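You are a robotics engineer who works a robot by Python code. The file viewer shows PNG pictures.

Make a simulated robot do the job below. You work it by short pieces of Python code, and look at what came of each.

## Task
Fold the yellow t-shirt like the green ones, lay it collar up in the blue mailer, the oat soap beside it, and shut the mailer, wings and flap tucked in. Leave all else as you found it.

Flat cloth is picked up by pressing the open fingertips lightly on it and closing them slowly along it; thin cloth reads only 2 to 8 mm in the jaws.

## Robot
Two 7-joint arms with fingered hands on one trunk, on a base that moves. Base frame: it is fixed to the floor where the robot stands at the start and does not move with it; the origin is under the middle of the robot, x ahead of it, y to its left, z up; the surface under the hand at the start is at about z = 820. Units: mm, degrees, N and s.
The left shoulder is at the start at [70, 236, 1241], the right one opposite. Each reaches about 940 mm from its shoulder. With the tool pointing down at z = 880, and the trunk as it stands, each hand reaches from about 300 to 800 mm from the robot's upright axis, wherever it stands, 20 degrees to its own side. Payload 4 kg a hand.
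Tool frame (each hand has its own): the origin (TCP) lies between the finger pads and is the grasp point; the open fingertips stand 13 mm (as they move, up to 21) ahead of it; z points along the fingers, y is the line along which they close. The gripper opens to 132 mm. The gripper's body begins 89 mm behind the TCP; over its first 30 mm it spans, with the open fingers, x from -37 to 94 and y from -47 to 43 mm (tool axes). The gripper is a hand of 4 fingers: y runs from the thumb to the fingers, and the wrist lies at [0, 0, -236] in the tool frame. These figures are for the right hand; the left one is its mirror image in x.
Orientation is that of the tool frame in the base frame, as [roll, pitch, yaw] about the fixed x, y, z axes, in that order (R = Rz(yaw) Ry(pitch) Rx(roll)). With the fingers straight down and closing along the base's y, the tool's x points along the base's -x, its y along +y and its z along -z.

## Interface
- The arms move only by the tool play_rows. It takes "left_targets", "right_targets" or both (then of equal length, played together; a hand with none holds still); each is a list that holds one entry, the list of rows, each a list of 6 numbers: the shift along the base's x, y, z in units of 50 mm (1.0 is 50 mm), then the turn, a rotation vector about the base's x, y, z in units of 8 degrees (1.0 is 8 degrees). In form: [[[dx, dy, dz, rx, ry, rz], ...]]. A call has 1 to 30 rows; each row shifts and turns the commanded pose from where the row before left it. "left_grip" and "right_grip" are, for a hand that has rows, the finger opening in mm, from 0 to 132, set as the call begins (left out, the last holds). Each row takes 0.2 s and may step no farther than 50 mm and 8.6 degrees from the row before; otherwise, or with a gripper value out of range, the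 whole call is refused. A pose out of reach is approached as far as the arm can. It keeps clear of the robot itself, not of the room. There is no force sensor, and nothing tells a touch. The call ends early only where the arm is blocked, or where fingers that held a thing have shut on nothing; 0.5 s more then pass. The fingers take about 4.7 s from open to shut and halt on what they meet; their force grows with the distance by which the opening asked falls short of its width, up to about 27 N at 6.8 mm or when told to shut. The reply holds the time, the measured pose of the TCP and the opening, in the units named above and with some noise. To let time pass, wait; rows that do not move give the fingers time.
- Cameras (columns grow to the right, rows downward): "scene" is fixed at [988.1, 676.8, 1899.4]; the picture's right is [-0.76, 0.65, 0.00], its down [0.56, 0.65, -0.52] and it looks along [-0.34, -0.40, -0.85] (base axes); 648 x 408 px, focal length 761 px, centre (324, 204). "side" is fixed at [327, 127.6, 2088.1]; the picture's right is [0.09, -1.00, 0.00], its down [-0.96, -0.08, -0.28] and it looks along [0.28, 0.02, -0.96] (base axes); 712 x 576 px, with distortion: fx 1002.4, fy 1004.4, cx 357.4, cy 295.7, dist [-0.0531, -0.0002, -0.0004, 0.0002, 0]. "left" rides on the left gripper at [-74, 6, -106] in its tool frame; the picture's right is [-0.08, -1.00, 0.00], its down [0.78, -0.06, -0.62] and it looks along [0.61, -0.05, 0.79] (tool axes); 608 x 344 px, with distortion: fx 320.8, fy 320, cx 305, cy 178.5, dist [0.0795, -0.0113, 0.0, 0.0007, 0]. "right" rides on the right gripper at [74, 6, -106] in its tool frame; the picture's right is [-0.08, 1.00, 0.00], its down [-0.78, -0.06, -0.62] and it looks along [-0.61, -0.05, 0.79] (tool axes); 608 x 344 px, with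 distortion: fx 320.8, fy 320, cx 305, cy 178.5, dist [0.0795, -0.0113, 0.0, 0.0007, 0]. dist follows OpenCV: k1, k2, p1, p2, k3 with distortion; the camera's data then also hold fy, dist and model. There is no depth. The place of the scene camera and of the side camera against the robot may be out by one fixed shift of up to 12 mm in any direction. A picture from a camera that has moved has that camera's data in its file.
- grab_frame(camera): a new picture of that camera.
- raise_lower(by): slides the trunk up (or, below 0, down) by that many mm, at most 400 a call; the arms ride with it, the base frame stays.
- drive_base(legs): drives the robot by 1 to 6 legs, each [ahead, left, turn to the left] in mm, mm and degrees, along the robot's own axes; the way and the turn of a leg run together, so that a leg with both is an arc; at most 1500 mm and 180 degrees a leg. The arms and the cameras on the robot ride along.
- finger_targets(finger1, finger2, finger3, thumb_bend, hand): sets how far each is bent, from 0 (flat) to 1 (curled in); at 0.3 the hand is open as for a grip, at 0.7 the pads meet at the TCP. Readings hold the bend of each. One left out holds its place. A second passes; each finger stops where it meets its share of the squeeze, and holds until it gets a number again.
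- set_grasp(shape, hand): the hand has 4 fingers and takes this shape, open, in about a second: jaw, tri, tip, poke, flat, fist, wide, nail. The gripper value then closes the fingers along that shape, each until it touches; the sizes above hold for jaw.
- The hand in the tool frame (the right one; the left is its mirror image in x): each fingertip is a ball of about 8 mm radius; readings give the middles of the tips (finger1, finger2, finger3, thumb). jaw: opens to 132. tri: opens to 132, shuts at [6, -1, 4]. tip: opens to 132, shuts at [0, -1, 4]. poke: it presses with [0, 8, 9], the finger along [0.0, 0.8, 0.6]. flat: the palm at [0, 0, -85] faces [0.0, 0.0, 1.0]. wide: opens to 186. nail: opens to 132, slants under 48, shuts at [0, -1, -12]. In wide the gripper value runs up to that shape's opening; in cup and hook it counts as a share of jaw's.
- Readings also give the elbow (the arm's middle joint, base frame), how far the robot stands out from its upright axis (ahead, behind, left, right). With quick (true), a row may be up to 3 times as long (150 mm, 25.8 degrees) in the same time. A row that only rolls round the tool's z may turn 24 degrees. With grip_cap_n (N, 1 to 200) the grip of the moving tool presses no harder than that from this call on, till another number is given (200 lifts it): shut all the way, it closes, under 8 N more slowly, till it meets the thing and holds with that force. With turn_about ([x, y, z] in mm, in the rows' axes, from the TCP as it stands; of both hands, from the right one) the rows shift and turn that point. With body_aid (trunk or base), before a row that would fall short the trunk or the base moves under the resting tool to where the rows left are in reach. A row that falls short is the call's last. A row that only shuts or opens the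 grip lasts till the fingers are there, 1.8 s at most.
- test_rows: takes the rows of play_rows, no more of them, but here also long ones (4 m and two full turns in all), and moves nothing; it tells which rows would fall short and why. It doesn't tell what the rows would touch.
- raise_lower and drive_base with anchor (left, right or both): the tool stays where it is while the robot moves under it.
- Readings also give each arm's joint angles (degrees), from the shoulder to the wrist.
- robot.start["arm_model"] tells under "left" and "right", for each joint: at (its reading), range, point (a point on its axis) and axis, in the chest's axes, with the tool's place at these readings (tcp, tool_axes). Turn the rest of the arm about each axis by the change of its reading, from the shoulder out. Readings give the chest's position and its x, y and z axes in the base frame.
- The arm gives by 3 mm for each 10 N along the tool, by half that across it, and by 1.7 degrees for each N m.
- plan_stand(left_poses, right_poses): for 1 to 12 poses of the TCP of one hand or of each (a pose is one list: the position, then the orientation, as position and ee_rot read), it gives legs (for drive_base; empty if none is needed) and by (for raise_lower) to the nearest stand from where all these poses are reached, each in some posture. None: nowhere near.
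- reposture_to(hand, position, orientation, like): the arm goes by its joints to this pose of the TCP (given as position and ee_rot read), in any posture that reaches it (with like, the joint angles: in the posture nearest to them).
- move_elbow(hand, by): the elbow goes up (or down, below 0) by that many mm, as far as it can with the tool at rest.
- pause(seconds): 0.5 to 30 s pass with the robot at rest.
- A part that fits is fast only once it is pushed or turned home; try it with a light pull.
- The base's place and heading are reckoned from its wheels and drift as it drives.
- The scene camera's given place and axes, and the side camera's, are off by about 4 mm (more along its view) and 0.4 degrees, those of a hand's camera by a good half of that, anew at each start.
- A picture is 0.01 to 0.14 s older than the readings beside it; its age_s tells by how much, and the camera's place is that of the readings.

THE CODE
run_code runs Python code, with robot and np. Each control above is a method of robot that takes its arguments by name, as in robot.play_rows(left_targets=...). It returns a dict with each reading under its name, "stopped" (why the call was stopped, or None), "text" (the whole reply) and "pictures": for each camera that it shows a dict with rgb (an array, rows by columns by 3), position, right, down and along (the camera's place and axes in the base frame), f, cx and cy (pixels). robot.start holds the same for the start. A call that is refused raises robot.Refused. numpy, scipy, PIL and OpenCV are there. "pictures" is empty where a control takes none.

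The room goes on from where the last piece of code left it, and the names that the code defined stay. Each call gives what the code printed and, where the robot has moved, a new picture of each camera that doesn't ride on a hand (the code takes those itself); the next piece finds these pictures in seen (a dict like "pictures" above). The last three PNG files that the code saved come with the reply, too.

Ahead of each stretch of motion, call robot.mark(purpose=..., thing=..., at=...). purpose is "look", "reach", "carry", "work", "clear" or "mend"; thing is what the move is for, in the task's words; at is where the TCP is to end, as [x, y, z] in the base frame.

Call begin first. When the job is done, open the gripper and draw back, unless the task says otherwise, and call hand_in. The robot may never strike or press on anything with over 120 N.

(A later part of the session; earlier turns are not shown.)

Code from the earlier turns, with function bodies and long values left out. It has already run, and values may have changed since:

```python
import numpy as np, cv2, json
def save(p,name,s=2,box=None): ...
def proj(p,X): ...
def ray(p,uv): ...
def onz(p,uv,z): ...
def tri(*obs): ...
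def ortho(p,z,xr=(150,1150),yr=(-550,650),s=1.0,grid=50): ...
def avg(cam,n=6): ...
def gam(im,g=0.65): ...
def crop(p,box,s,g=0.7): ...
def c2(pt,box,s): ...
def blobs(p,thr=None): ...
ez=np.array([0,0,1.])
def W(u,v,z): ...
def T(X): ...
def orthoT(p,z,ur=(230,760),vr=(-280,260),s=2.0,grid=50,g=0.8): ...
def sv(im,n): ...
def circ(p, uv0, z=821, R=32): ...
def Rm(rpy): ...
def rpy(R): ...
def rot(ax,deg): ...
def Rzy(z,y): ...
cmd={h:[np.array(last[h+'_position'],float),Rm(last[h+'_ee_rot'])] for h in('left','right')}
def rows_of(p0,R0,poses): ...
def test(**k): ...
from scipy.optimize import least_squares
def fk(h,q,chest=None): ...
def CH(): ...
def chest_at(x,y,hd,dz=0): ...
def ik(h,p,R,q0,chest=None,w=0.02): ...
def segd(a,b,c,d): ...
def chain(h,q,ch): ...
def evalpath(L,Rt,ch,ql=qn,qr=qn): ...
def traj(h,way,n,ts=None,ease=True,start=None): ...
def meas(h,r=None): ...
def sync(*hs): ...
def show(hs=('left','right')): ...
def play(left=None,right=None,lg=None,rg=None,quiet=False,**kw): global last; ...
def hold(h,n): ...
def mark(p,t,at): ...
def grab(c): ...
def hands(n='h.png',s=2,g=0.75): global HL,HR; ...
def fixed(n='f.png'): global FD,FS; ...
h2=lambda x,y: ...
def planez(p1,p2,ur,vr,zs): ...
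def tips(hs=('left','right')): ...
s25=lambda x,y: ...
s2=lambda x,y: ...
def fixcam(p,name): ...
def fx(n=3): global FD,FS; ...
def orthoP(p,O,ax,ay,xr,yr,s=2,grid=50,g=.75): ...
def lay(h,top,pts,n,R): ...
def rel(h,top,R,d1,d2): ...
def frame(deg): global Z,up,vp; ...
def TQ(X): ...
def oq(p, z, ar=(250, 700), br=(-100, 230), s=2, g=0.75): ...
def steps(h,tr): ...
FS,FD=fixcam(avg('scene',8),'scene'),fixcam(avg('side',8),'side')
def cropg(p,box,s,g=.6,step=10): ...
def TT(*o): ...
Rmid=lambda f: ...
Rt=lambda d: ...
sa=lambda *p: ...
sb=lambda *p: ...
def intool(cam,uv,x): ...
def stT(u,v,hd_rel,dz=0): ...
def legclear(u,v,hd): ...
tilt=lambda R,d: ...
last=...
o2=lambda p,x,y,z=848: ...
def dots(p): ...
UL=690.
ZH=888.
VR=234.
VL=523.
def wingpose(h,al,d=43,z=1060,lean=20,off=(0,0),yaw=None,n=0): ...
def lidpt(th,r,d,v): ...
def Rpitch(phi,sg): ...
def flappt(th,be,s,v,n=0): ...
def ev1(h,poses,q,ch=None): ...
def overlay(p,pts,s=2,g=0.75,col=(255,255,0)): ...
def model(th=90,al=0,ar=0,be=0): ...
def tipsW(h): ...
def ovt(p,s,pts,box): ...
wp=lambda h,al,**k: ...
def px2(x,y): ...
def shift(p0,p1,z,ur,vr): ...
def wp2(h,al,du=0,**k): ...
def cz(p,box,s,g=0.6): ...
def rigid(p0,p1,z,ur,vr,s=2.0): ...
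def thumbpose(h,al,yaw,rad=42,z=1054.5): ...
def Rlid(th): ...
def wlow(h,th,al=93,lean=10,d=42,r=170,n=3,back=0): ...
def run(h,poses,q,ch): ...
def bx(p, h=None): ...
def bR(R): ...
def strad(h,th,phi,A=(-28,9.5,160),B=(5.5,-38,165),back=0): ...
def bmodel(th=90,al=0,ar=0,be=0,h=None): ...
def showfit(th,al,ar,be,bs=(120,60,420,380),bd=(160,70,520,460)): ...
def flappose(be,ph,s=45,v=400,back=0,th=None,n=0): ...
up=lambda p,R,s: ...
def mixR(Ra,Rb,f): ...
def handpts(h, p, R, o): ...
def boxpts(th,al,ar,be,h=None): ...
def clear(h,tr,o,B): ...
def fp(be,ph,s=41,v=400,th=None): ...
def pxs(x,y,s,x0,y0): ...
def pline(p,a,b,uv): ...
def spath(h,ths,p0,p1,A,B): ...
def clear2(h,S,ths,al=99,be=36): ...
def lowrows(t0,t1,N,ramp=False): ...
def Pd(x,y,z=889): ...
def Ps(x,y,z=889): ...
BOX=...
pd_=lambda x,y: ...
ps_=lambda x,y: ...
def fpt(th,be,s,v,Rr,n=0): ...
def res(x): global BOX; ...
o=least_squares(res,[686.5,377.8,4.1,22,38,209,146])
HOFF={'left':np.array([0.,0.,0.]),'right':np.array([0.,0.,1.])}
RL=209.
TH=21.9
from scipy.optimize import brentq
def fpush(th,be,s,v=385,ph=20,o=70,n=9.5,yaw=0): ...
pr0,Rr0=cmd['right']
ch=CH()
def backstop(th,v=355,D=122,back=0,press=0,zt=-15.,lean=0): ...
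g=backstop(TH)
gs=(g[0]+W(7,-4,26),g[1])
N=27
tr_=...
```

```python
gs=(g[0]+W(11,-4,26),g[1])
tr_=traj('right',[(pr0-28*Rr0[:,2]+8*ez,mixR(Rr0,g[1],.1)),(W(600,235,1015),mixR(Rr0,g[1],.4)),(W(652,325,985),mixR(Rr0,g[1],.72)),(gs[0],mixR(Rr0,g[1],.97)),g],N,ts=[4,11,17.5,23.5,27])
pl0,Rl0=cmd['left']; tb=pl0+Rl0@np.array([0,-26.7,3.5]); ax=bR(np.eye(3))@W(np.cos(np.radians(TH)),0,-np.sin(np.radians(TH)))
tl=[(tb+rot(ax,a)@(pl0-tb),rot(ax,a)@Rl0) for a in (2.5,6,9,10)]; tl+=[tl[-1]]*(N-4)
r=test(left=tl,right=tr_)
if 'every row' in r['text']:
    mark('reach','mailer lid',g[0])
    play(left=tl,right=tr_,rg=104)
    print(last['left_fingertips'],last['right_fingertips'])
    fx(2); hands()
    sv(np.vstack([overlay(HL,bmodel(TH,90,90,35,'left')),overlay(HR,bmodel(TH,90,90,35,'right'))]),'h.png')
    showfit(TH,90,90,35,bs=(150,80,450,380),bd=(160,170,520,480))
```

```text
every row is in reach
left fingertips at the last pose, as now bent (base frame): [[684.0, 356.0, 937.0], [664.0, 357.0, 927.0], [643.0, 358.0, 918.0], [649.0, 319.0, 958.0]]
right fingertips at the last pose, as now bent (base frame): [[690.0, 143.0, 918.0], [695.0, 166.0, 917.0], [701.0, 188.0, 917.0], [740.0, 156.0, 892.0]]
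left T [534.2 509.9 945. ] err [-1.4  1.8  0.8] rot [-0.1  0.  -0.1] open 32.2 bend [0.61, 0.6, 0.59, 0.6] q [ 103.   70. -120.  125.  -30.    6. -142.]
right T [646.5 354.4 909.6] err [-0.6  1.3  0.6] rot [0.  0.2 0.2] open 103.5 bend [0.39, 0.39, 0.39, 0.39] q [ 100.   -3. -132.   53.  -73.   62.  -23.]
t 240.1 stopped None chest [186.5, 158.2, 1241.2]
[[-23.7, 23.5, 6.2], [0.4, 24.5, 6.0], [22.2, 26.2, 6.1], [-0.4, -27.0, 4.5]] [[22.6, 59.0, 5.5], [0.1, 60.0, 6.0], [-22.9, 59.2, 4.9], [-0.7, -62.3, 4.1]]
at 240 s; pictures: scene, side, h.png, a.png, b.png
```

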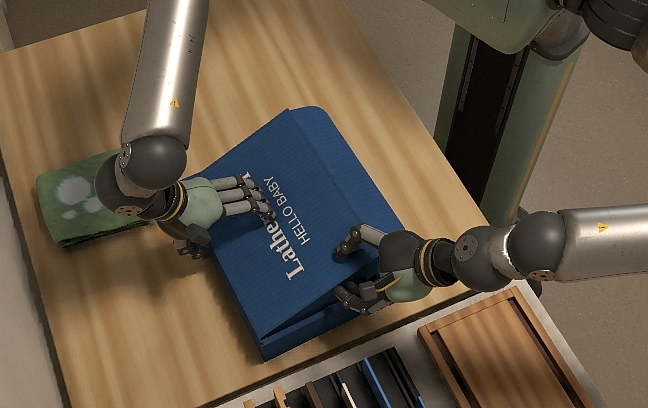

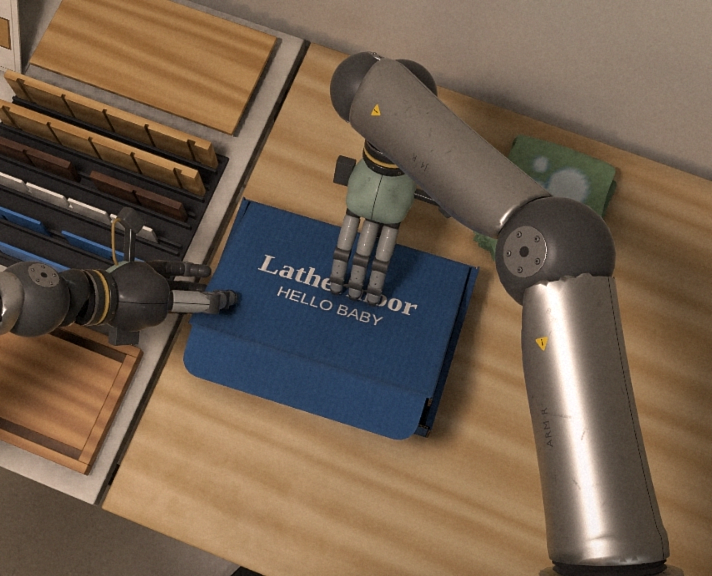

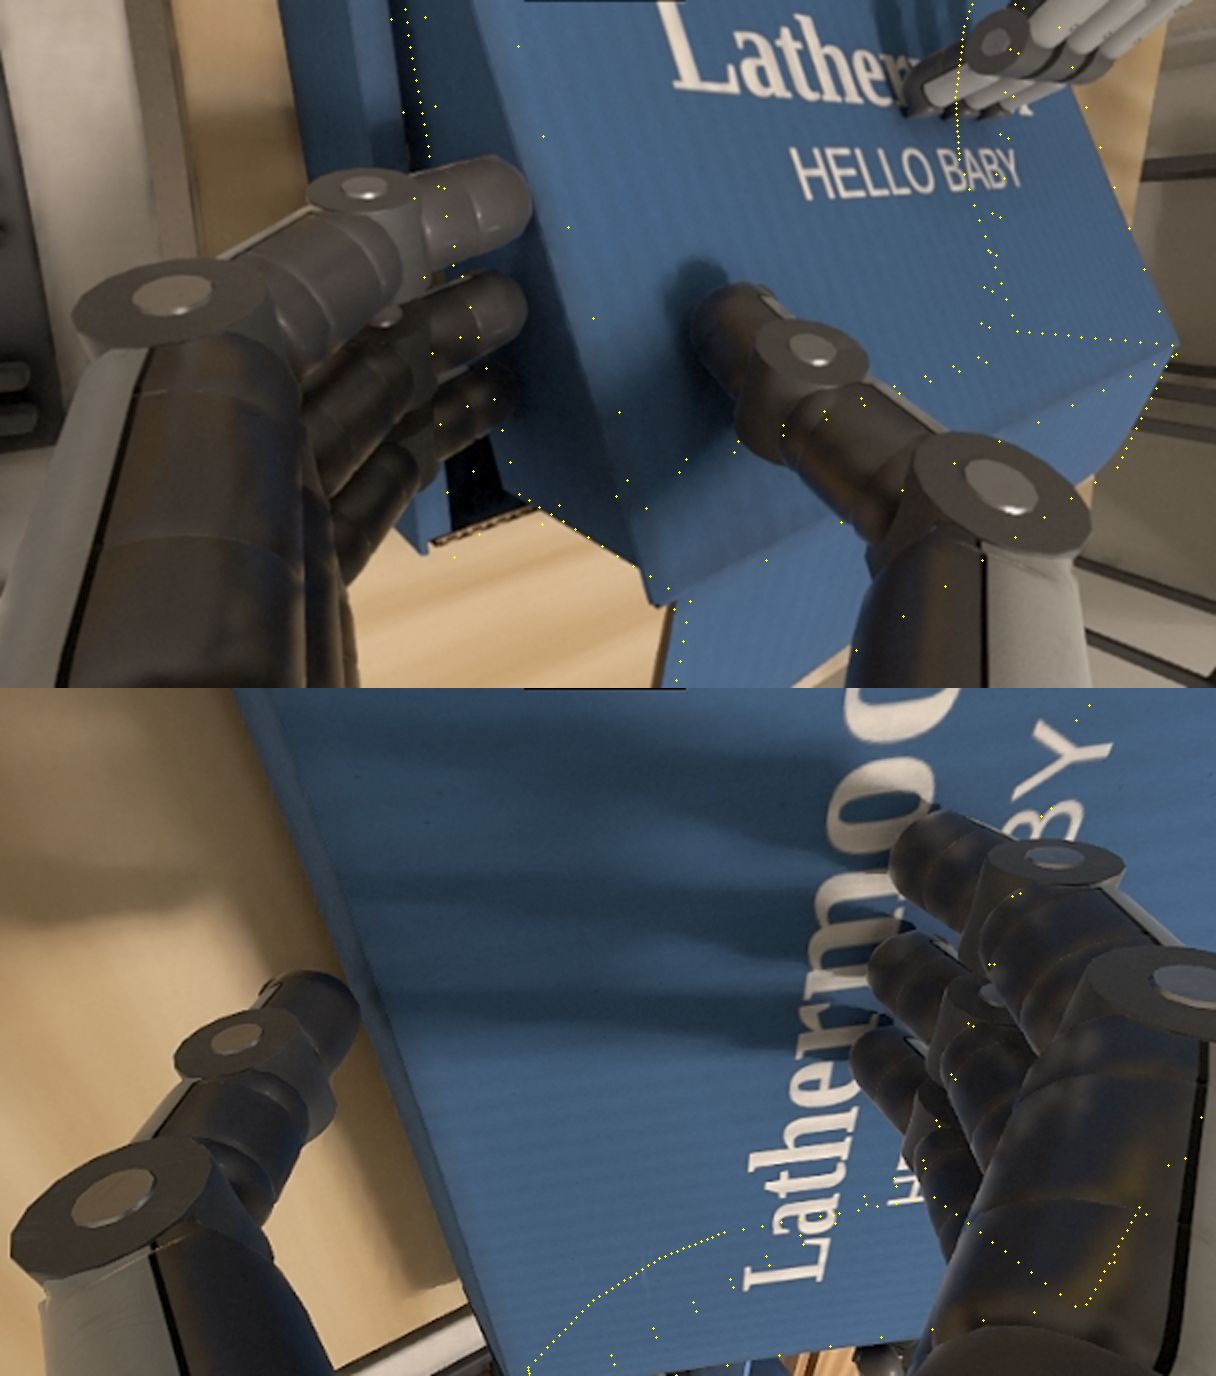

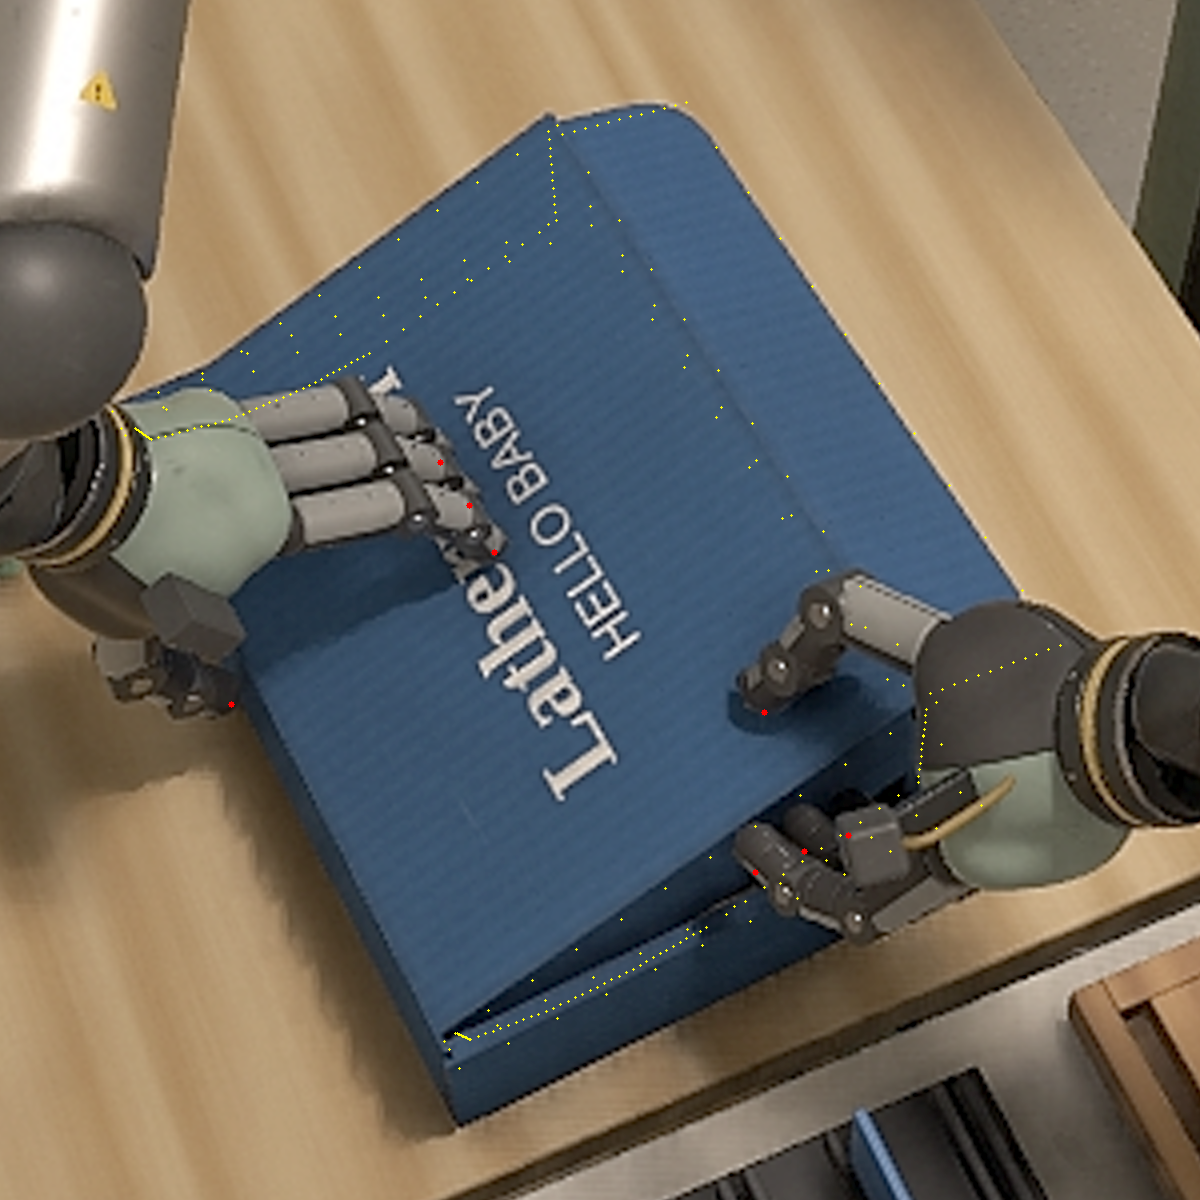

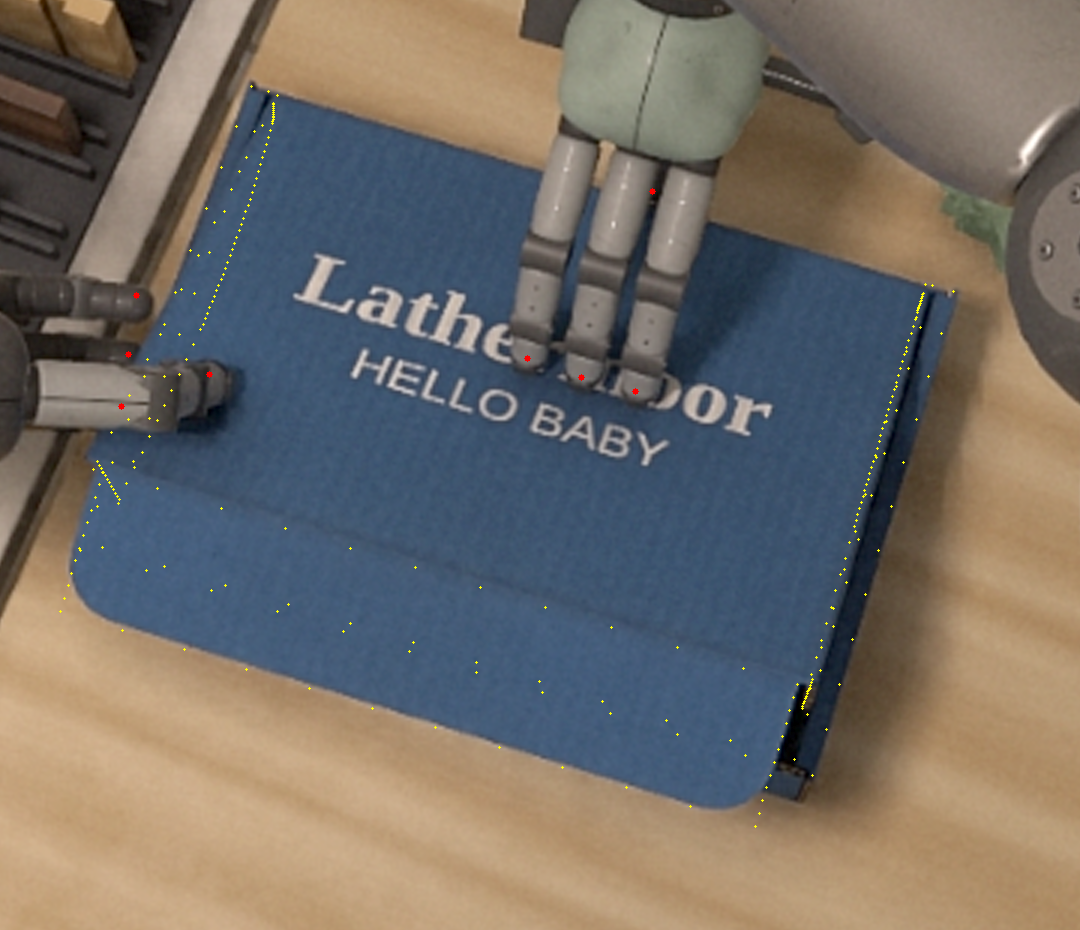

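```python
BOX={'c':np.array([686.1,378.0]),'yaw':3.6}; RL=208.2; TH=22.2
def fpush(th,be,s,v=385,ph=22,o=60,n=9.5):
    R=Rpitch(ph,-1); c=fpt(th,be,s,v,RL,n)
    return bx(c-R@np.array([0,o/2+8,5]),'left'),bR(R)
pl0,Rl0=cmd['left']; g=fpush(TH,35,36,n=16)
N=22
ta=traj('left',[(pl0-26*Rl0[:,2]+8*ez,mixR(Rl0,g[1],.12)),(W(510,490,1012),mixR(Rl0,g[1],.5)),(g[0]+W(3,25,24),mixR(Rl0,g[1],.88)),g],N,ts=[4,11,18,22])
print(T(g[0]).round(),steps('left',ta))
clear('left',ta,np.minimum(60,33+28*0.2*np.arange(1,N+1)),boxpts(TH,90,90,35,'left'))
def hh(tl,ol,tr,orr):
    out=[]
    for a,b in zip(tl,tr):
        c1,r1=handpts('left',*a,ol); c2,r2=handpts('right',*b,orr)
        out.append(int((np.linalg.norm(c1[:,None]-c2[None],axis=2)-r1[:,None]-r2[None]).min()))
    return out
print(hh(ta,60,hold('right',N),104))
tb_=[fpush(TH,b,35,n=9.5-3.5*(b-35)/77) for b in np.linspace(35,112,8)]
ths=np.linspace(TH,12.5,5)[1:]
tc=[fpush(t,90+t,34,n=6) for t in ths]; rc=[backstop(t) for t in ths]
print(hh(tb_,60,hold('right',8),104),hh(tc,60,rc,104))
r=test(left=ta+tb_[1:]+tc[1::2]+tc[-1:]*0 if False else ta+tb_[2::2]+tc,right=hold('right',N+3)+rc)
```

```text
[488. 372. 993.] (np.float64(21.4), np.float64(6.5))
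left lid [3, 8, 13, 20, 26, 24, 16, 7, -3, 0, 7, 11, 15, 18, 22, 27, 30, 29, 28, 27, 27, 27]
left flap [31, 32, 33, 36, 41, 36, 26, 13, 1, 0, 6, 11, 15, 18, 21, 23, 24, 21, 17, 12, 8, 5]
left wl [3, 8, 13, 18, 21, 19, 14, 6, -3, 4, 11, 17, 23, 41, 61, 78, 90, 97, 103, 107, 110, 112]
left walls [21, 24, 28, 34, 40, 46, 53, 62, 72, 80, 85, 88, 91, 94, 96, 98, 99, 96, 91, 86, 82, 78]
[102, 106, 110, 114, 117, 119, 119, 119, 118, 116, 112, 106, 98, 90, 85, 83, 81, 78, 75, 71, 68, 66]
[61, 57, 52, 46, 40, 34, 27, 20] [20, 20, 19, 19]
left hand would fall short: row 13, 14, 15 (row 13: joint 4 at its end (1 is at the shoulder); short by 19.0 mm and 6.0 degrees; another posture of the arm reaches the last pose; with body_aid the robot looks for a place from which the rows are in reach)
left fingertips at the last pose, as now bent (base frame): [[579.0, 245.0, 906.0], [574.0, 223.0, 904.0], [567.0, 201.0, 904.0], [620.0, 213.0, 925.0]]
right fingertips at the last pose, as now bent (base frame): [[654.0, 150.0, 918.0], [658.0, 173.0, 919.0], [664.0, 195.0, 919.0], [769.0, 148.0, 874.0]]
at 240 s; pictures: scene, side
```

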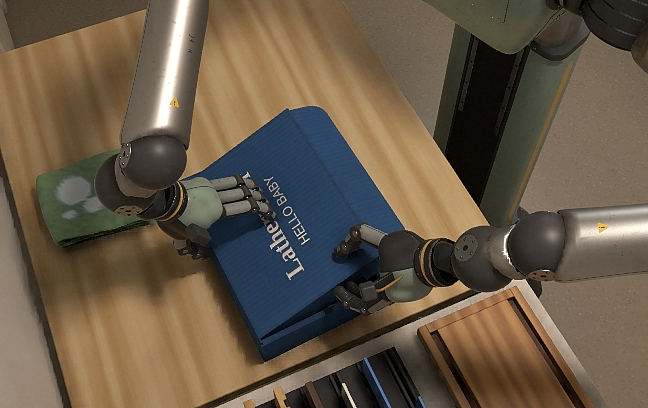

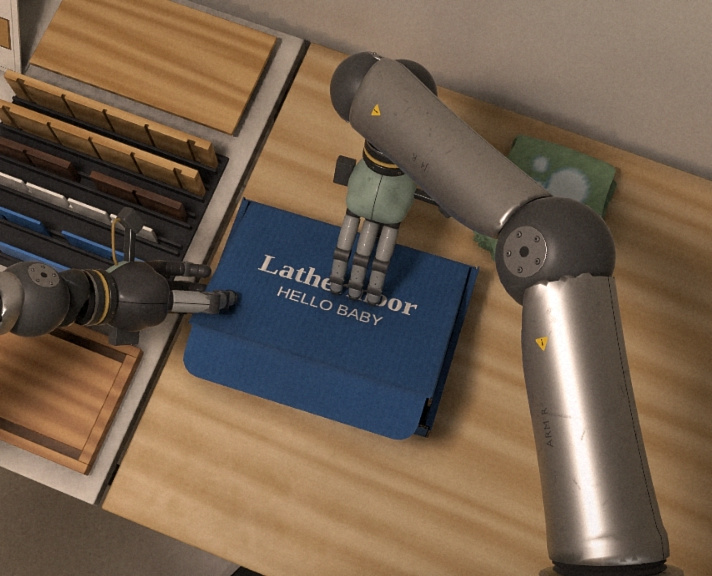

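```python
g=fpush(TH,35,36,n=16,ph=12); Rv=bR(Rpitch(2,-1))
N=22
ta=traj('left',[(pl0-26*Rl0[:,2]+10*ez,mixR(Rl0,Rv,.12)),(W(530,515,1015),mixR(Rl0,Rv,.45)),(W(510,430,1018),mixR(Rl0,Rv,.85)),(g[0]+W(4,10,15),mixR(Rv,g[1],.6)),g],N,ts=[4,9.5,15.5,19.5,22])
print(T(g[0]).round(),steps('left',ta))
clear('left',ta,np.minimum(60,33+28*0.2*np.arange(1,N+1)),boxpts(TH,90,90,35,'left'))
print(hh(ta,60,hold('right',N),104))
def flaprows(n=10,b1=112):
    s_=np.arange(1,n+1)/n; s_=0.5*s_+0.5*(1-np.cos(np.pi*s_))/2
    return [fpush(TH,26+(b1-26)*x,35,n=9.5-3.5*x,ph=12+10*x) for x in s_]
tb_=flaprows()
r=test(left=ta+tb_[2::2]+tc,right=hold('right',N+4)+rc)
```

```text
[491. 372. 987.] (np.float64(24.8), np.float64(8.7))
left lid [3, 7, 13, 19, 27, 23, 17, 14, 16, 18, 18, 22, 26, 29, 31, 30, 30, 30, 29, 28, 27, 27]
left flap [30, 31, 32, 36, 41, 35, 26, 20, 19, 19, 18, 22, 26, 29, 30, 28, 24, 21, 16, 12, 8, 5]
left wl [3, 8, 13, 18, 21, 20, 17, 14, 16, 18, 20, 27, 32, 50, 67, 82, 95, 104, 108, 111, 112, 112]
left walls [21, 24, 29, 35, 42, 51, 62, 75, 87, 93, 98, 102, 105, 108, 108, 104, 99, 95, 90, 85, 81, 78]
[102, 105, 110, 114, 117, 118, 119, 120, 120, 118, 110, 97, 84, 74, 69, 64, 61, 59, 58, 57, 56, 56]
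every row is in reach
left fingertips at the last pose, as now bent (base frame): [[580.0, 246.0, 906.0], [574.0, 223.0, 904.0], [568.0, 201.0, 904.0], [620.0, 213.0, 925.0]]
right fingertips at the last pose, as now bent (base frame): [[654.0, 150.0, 918.0], [658.0, 173.0, 919.0], [664.0, 195.0, 919.0], [769.0, 148.0, 874.0]]
at 240 s; pictures: scene, side
```

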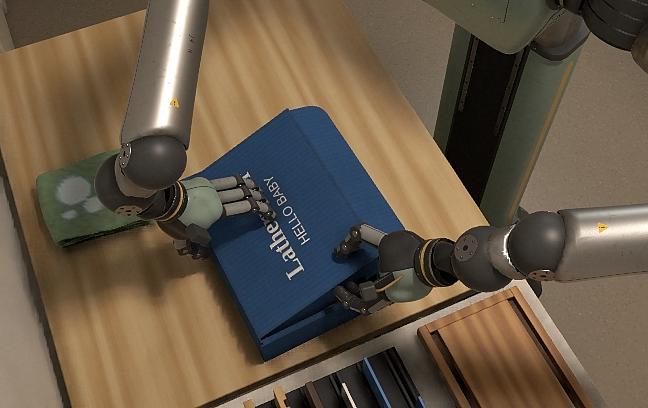

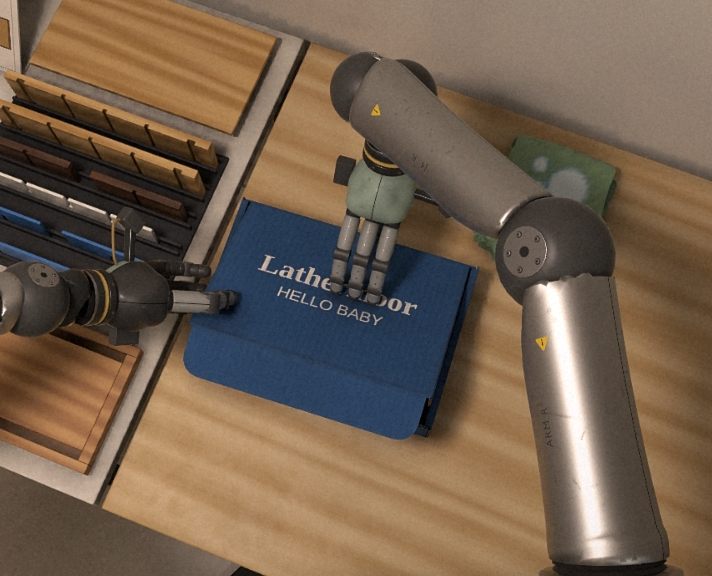

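```python
N=24
ta=traj('left',[(pl0-26*Rl0[:,2]+10*ez,mixR(Rl0,Rv,.12)),(W(530,515,1015),mixR(Rl0,Rv,.45)),(W(510,430,1018),mixR(Rl0,Rv,.85)),(g[0]+W(4,10,15),mixR(Rv,g[1],.6)),g],N,ts=[4,9.5,15.5,19.5,22])
print(steps('left',ta))
mark('reach','mailer flap',g[0])
play(left=ta,lg=60)
print(last['left_fingertips'],last['right_fingertips'])
fx(2); hands()
def model(th=90,al=0,ar=0,be=0):
    out=[]
    out.append([lidpt(th,0,0,VL),lidpt(th,RL,0,VL),lidpt(th,RL,0,VR),lidpt(th,0,0,VR)])
    out.append([fpt(th,be,0,519,RL),fpt(th,be,56,519,RL),fpt(th,be,56,239,RL),fpt(th,be,0,239,RL)])
    out.append([W(690,222,889),W(476,222,889),W(476,535,889),W(690,535,889)])
    out.append([W(690,231,889),W(480,231,889),W(480,527,889),W(690,527,889)])
    return out
sv(np.vstack([overlay(HL,bmodel(TH,90,90,35,'left')),overlay(HR,bmodel(TH,90,90,35,'right'))]),'h.png')
showfit(TH,90,90,35,bs=(150,80,450,380),bd=(160,170,520,480))
```

```text
(np.float64(22.7), np.float64(8.0))
left T [490.8 372.7 987.5] err [-0.   0.5  0.4] rot [-0.1  0.2  0.1] open 59.7 bend [0.52, 0.52, 0.52, 0.52] q [ 116.   19. -105.  133.  -70.    3.    6.]
t 246.1 stopped None chest [186.8, 156.9, 1242.0]
[[-22.5, 36.3, 5.7], [0.1, 37.4, 6.7], [22.4, 38.1, 5.4], [0.1, -40.6, 4.9]] [[23.4, 60.4, 5.0], [0.0, 60.2, 5.4], [-23.9, 60.6, 5.1], [-0.7, -62.3, 4.1]]
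at 246 s; pictures: scene, side, h.png, a.png, b.png
```

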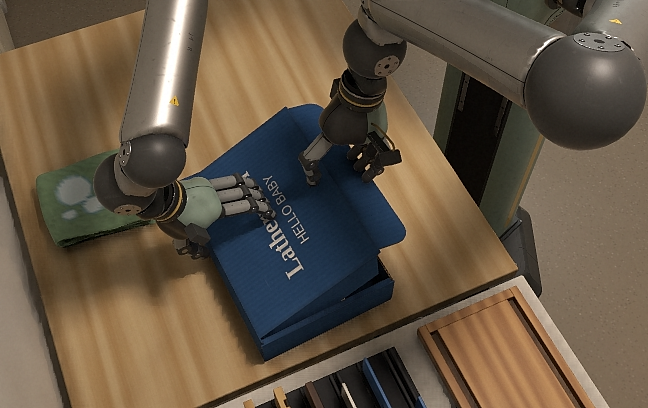

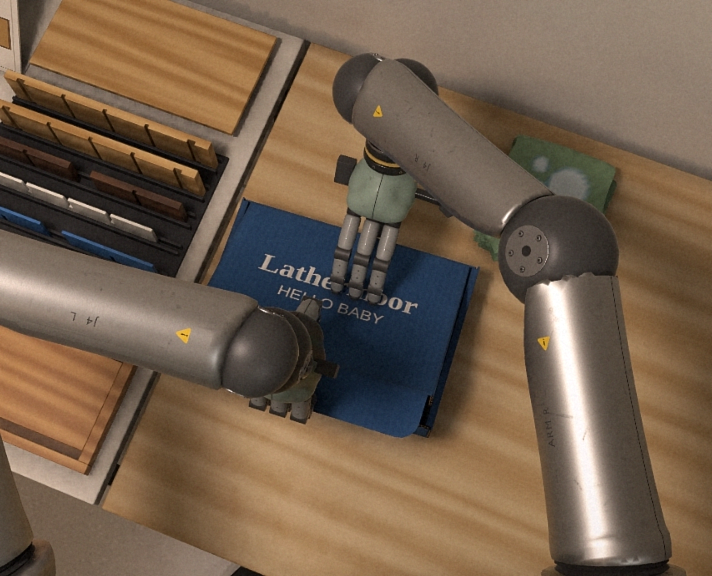

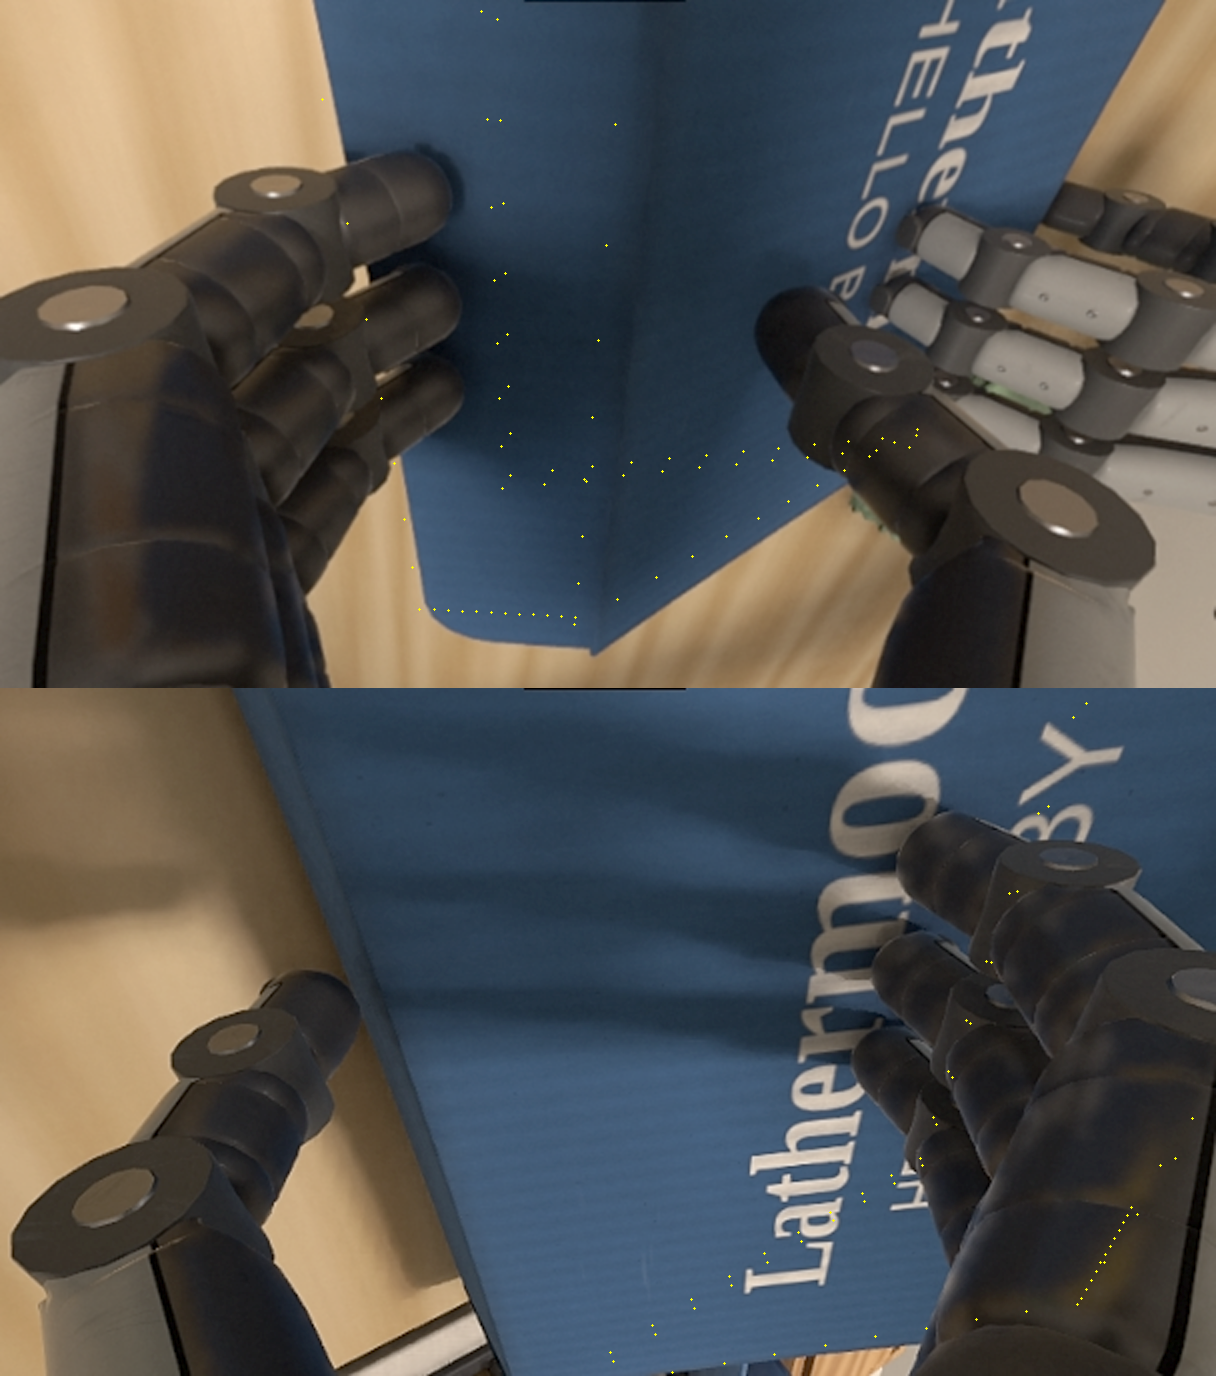

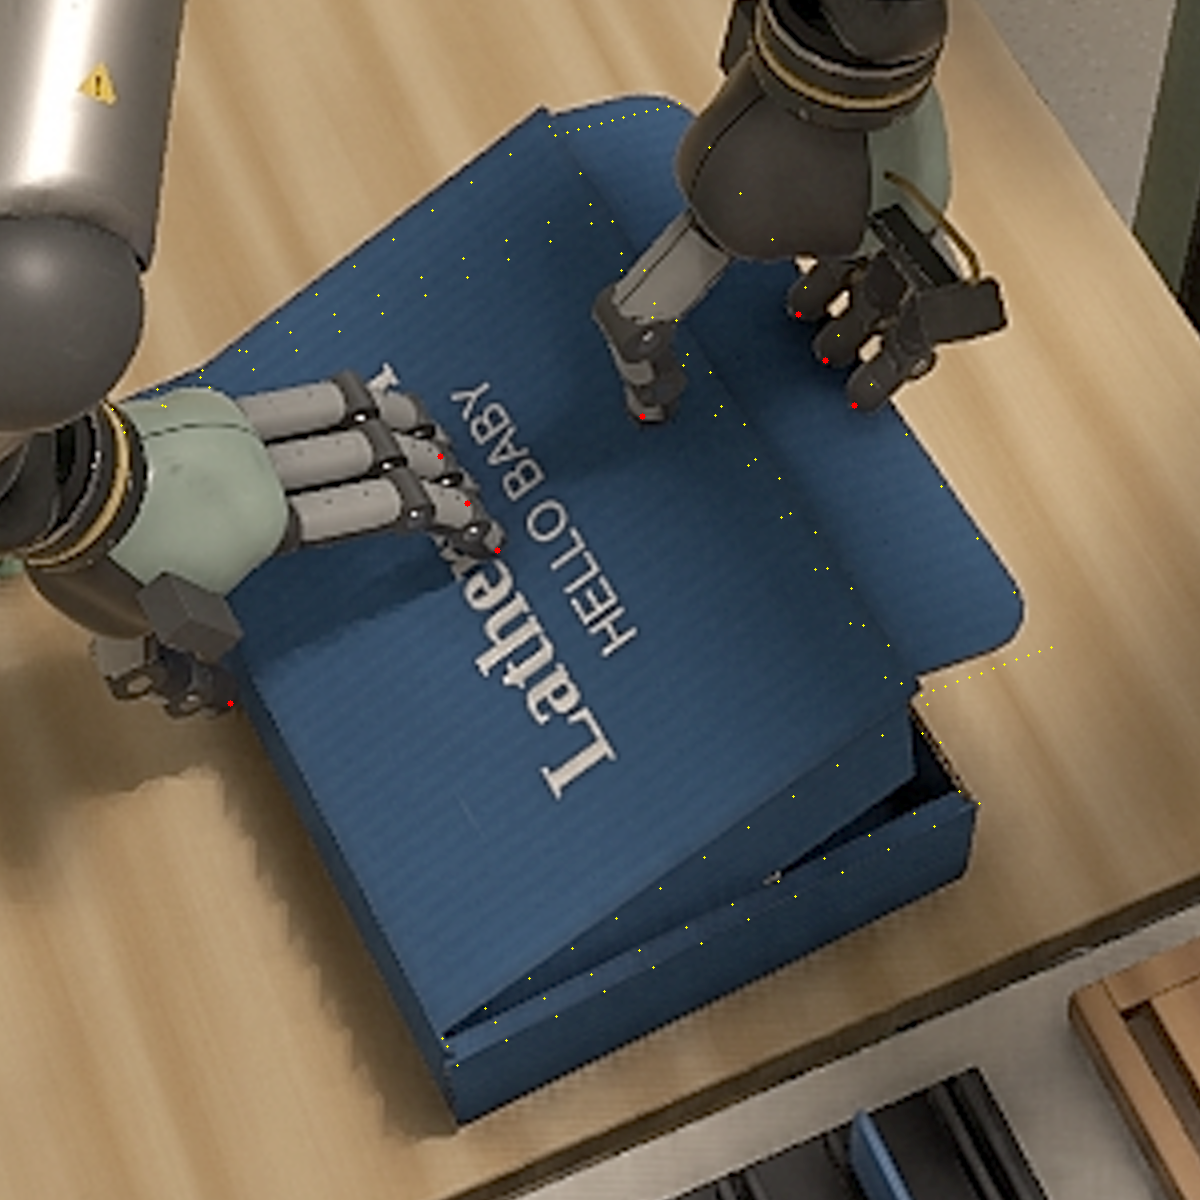

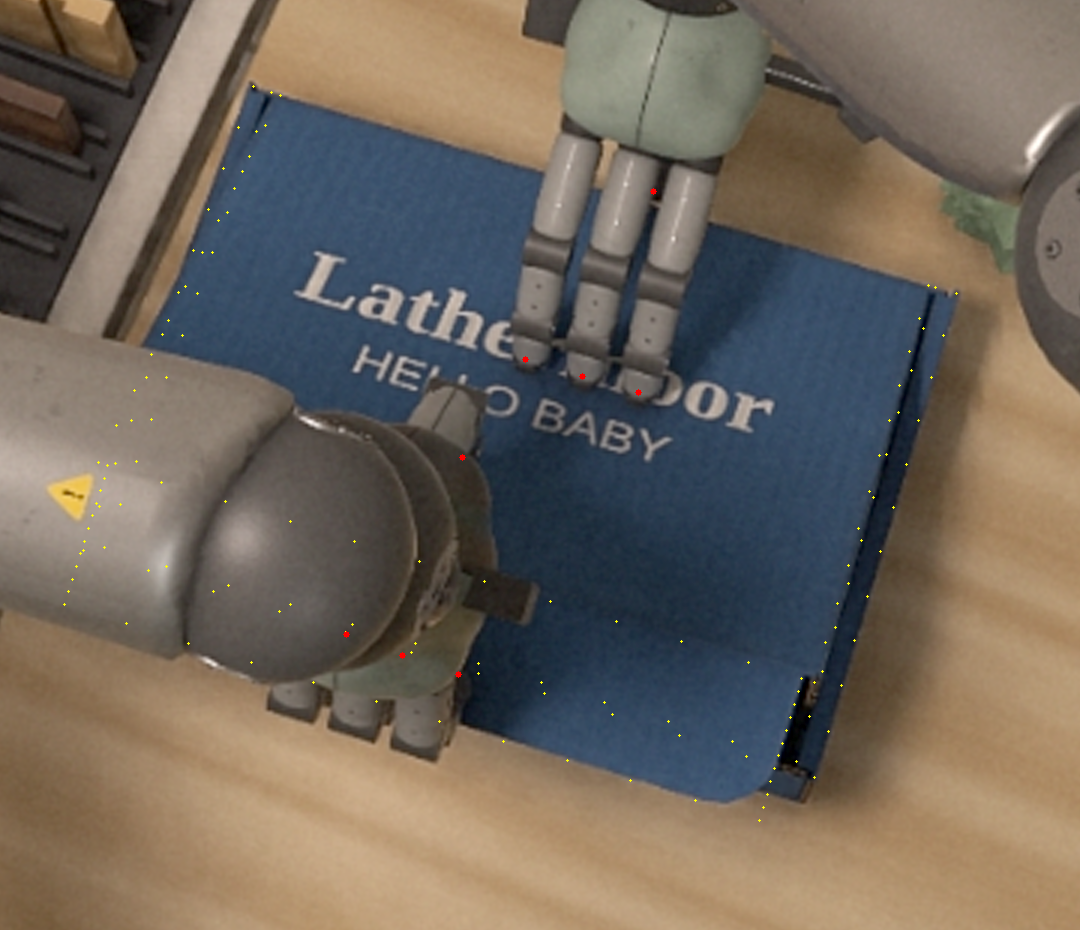

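```python
def res(x):
    th,be=x; r=[]; pj=lambda p,X:proj(p,bx(X)[None])[0]
    r+=list(pj(FS,lidpt(th,RL+1.5,-1.5,378.5-146.6))-ps_(542,106))+list(pj(FS,lidpt(th,RL+1.5,-1.5,378.5+146.6))-ps_(917,696))
    r+=list(pj(FD,lidpt(th,RL+1.5,-1.5,378.5-146.6))-pd_(822,677))
    for uv in[(930,458),(1000,560)]: r.append(pline(FS,bx(fpt(th,be,56,VL,RL)),bx(fpt(th,be,56,VR,RL)),ps_(*uv)))
    for uv in[(500,734),(680,794)]: r.append(pline(FD,bx(fpt(th,be,56,VL,RL)),bx(fpt(th,be,56,VR,RL)),pd_(*uv)))
    return np.array(r)
o=least_squares(res,[24,36]); print(o.x.round(1),o.fun.round(1)); th_,be_=o.x
def rs(x):
    off=W(x[0],0,x[1]); r=list(proj(HL,(bx(lidpt(th_,RL+1.5,-1.5,378.5-146.6))+off)[None])[0]-px2(594,655))
    for uv in[(652,50),(625,370)]: r.append(pline(HL,bx(lidpt(th_,RL+.5,-1.5,450))+off,bx(lidpt(th_,RL+.5,-1.5,VR))+off,np.array(px2(*uv))))
    for uv in[(320,30),(410,520)]: r.append(pline(HL,bx(fpt(th_,be_,56,450,RL,1.5))+off,bx(fpt(th_,be_,56,VR,RL,1.5))+off,np.array(px2(*uv))))
    return np.array(r)
o=least_squares(rs,[0,0]); print('left offset u,z',o.x.round(1),o.fun.round(1))
def inbox(X): return T(rot(ez,-BOX['yaw'])@(X-W(*BOX['c'],ZH)))
print([inbox(t).round(1) for t in tipsW('left')]); print([inbox(t).round(1) for t in tipsW('right')])
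print(inbox(bx(fpt(th_,be_,36,385,RL,9.5))).round(1))
```

```text
[23.7 31.5] [ 0.3  1.6  2.7  1.2 -0.1 -0.1 -0.1 -0.1 -0.7 -1.9]
left offset u,z [2.9 1.2] [-2.4 -3.8 -4.9  0.4  2.3  1.4]
[array([-229.7,   29.4,   86.5]), array([-230.5,    6.8,   85.3]), array([-231.4,  -15.5,   86.5]), array([-154.5,    7. ,  103. ])]
[array([-95. , -45.3,  48.9]), array([-95.2, -21.9,  48.5]), array([-95.5,   2. ,  49. ]), array([ 10.6, -20.6, -13.3])]
[-227.6    6.5   88.2]
at 246 s; pictures: none, as the robot has not moved
```

```python
TH=23.5; HOFF['left']=np.array([2.,0,1.])
n=10; s_=np.arange(1,n+1)/n; s_=0.5*s_+0.5*(1-np.cos(np.pi*s_))/2
tb_=[fpush(TH,39+(90+TH-39)*x,37-2*x,n=9.5-3*x,ph=12+10*x) for x in s_]
print([inbox(p+R@np.array([0,38,5])).round() for p,R in tb_],steps('left',tb_))
r=test(left=tb_)
if 'every row' in r['text']:
    mark('work','mailer flap',tb_[-1][0])
    play(left=tb_)
    print(last['left_fingertips'],last['right_fingertips'])
    print([inbox(t).round(1) for t in tipsW('left')]); print([inbox(t).round(1) for t in tipsW('right')])
    fx(2); hands()
    sv(np.vstack([overlay(HL,bmodel(TH,90,90,90+TH,'left')),overlay(HR,bmodel(TH,90,90,90+TH,'right'))]),'h.png')
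    showfit(TH,90,90,90+TH,bs=(150,80,450,380),bd=(160,170,520,480))
```

```text
[array([-227.,    6.,   80.]), array([-226.,    6.,   76.]), array([-224.,    6.,   71.]), array([-221.,    6.,   65.]), array([-217.,    6.,   60.]), array([-212.,    6.,   56.]), array([-207.,    6.,   53.]), array([-202.,    6.,   51.]), array([-198.,    6.,   50.]), array([-195.,    6.,   49.])] (np.float64(7.4), np.float64(1.3))
every row is in reach
left fingertips at the last pose, as now bent (base frame): [[580.0, 245.0, 938.0], [575.0, 223.0, 937.0], [570.0, 200.0, 937.0], [644.0, 208.0, 968.0]]
left T [523.2 375.1 957. ] err [-0.8  1.   1.1] rot [-0.1  0.1  0.1] open 60.3 bend [0.51, 0.52, 0.52, 0.52] q [ 112.   17. -109.  133.  -69.  -14.    8.]
t 248.6 stopped None chest [186.6, 156.9, 1242.0]
[[-23.0, 38.8, 5.3], [0.1, 37.9, 5.5], [22.4, 37.1, 4.6], [0.1, -40.6, 4.9]] [[23.4, 60.4, 5.0], [0.0, 60.2, 5.4], [-23.9, 60.6, 5.1], [-0.3, -62.4, 3.3]]
[array([-196.9,   30.3,   49.6]), array([-195.9,    7.2,   49.8]), array([-195.5,  -15.1,   50.9]), array([-123.3,    7.4,   79.6])]
[array([-94.7, -45.3,  48.2]), array([-94.9, -21.9,  47.8]), array([-95.2,   2. ,  48.3]), array([ 11.7, -21. , -12.8])]
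at 249 s; pictures: scene, side, h.png, a.png, b.png
```

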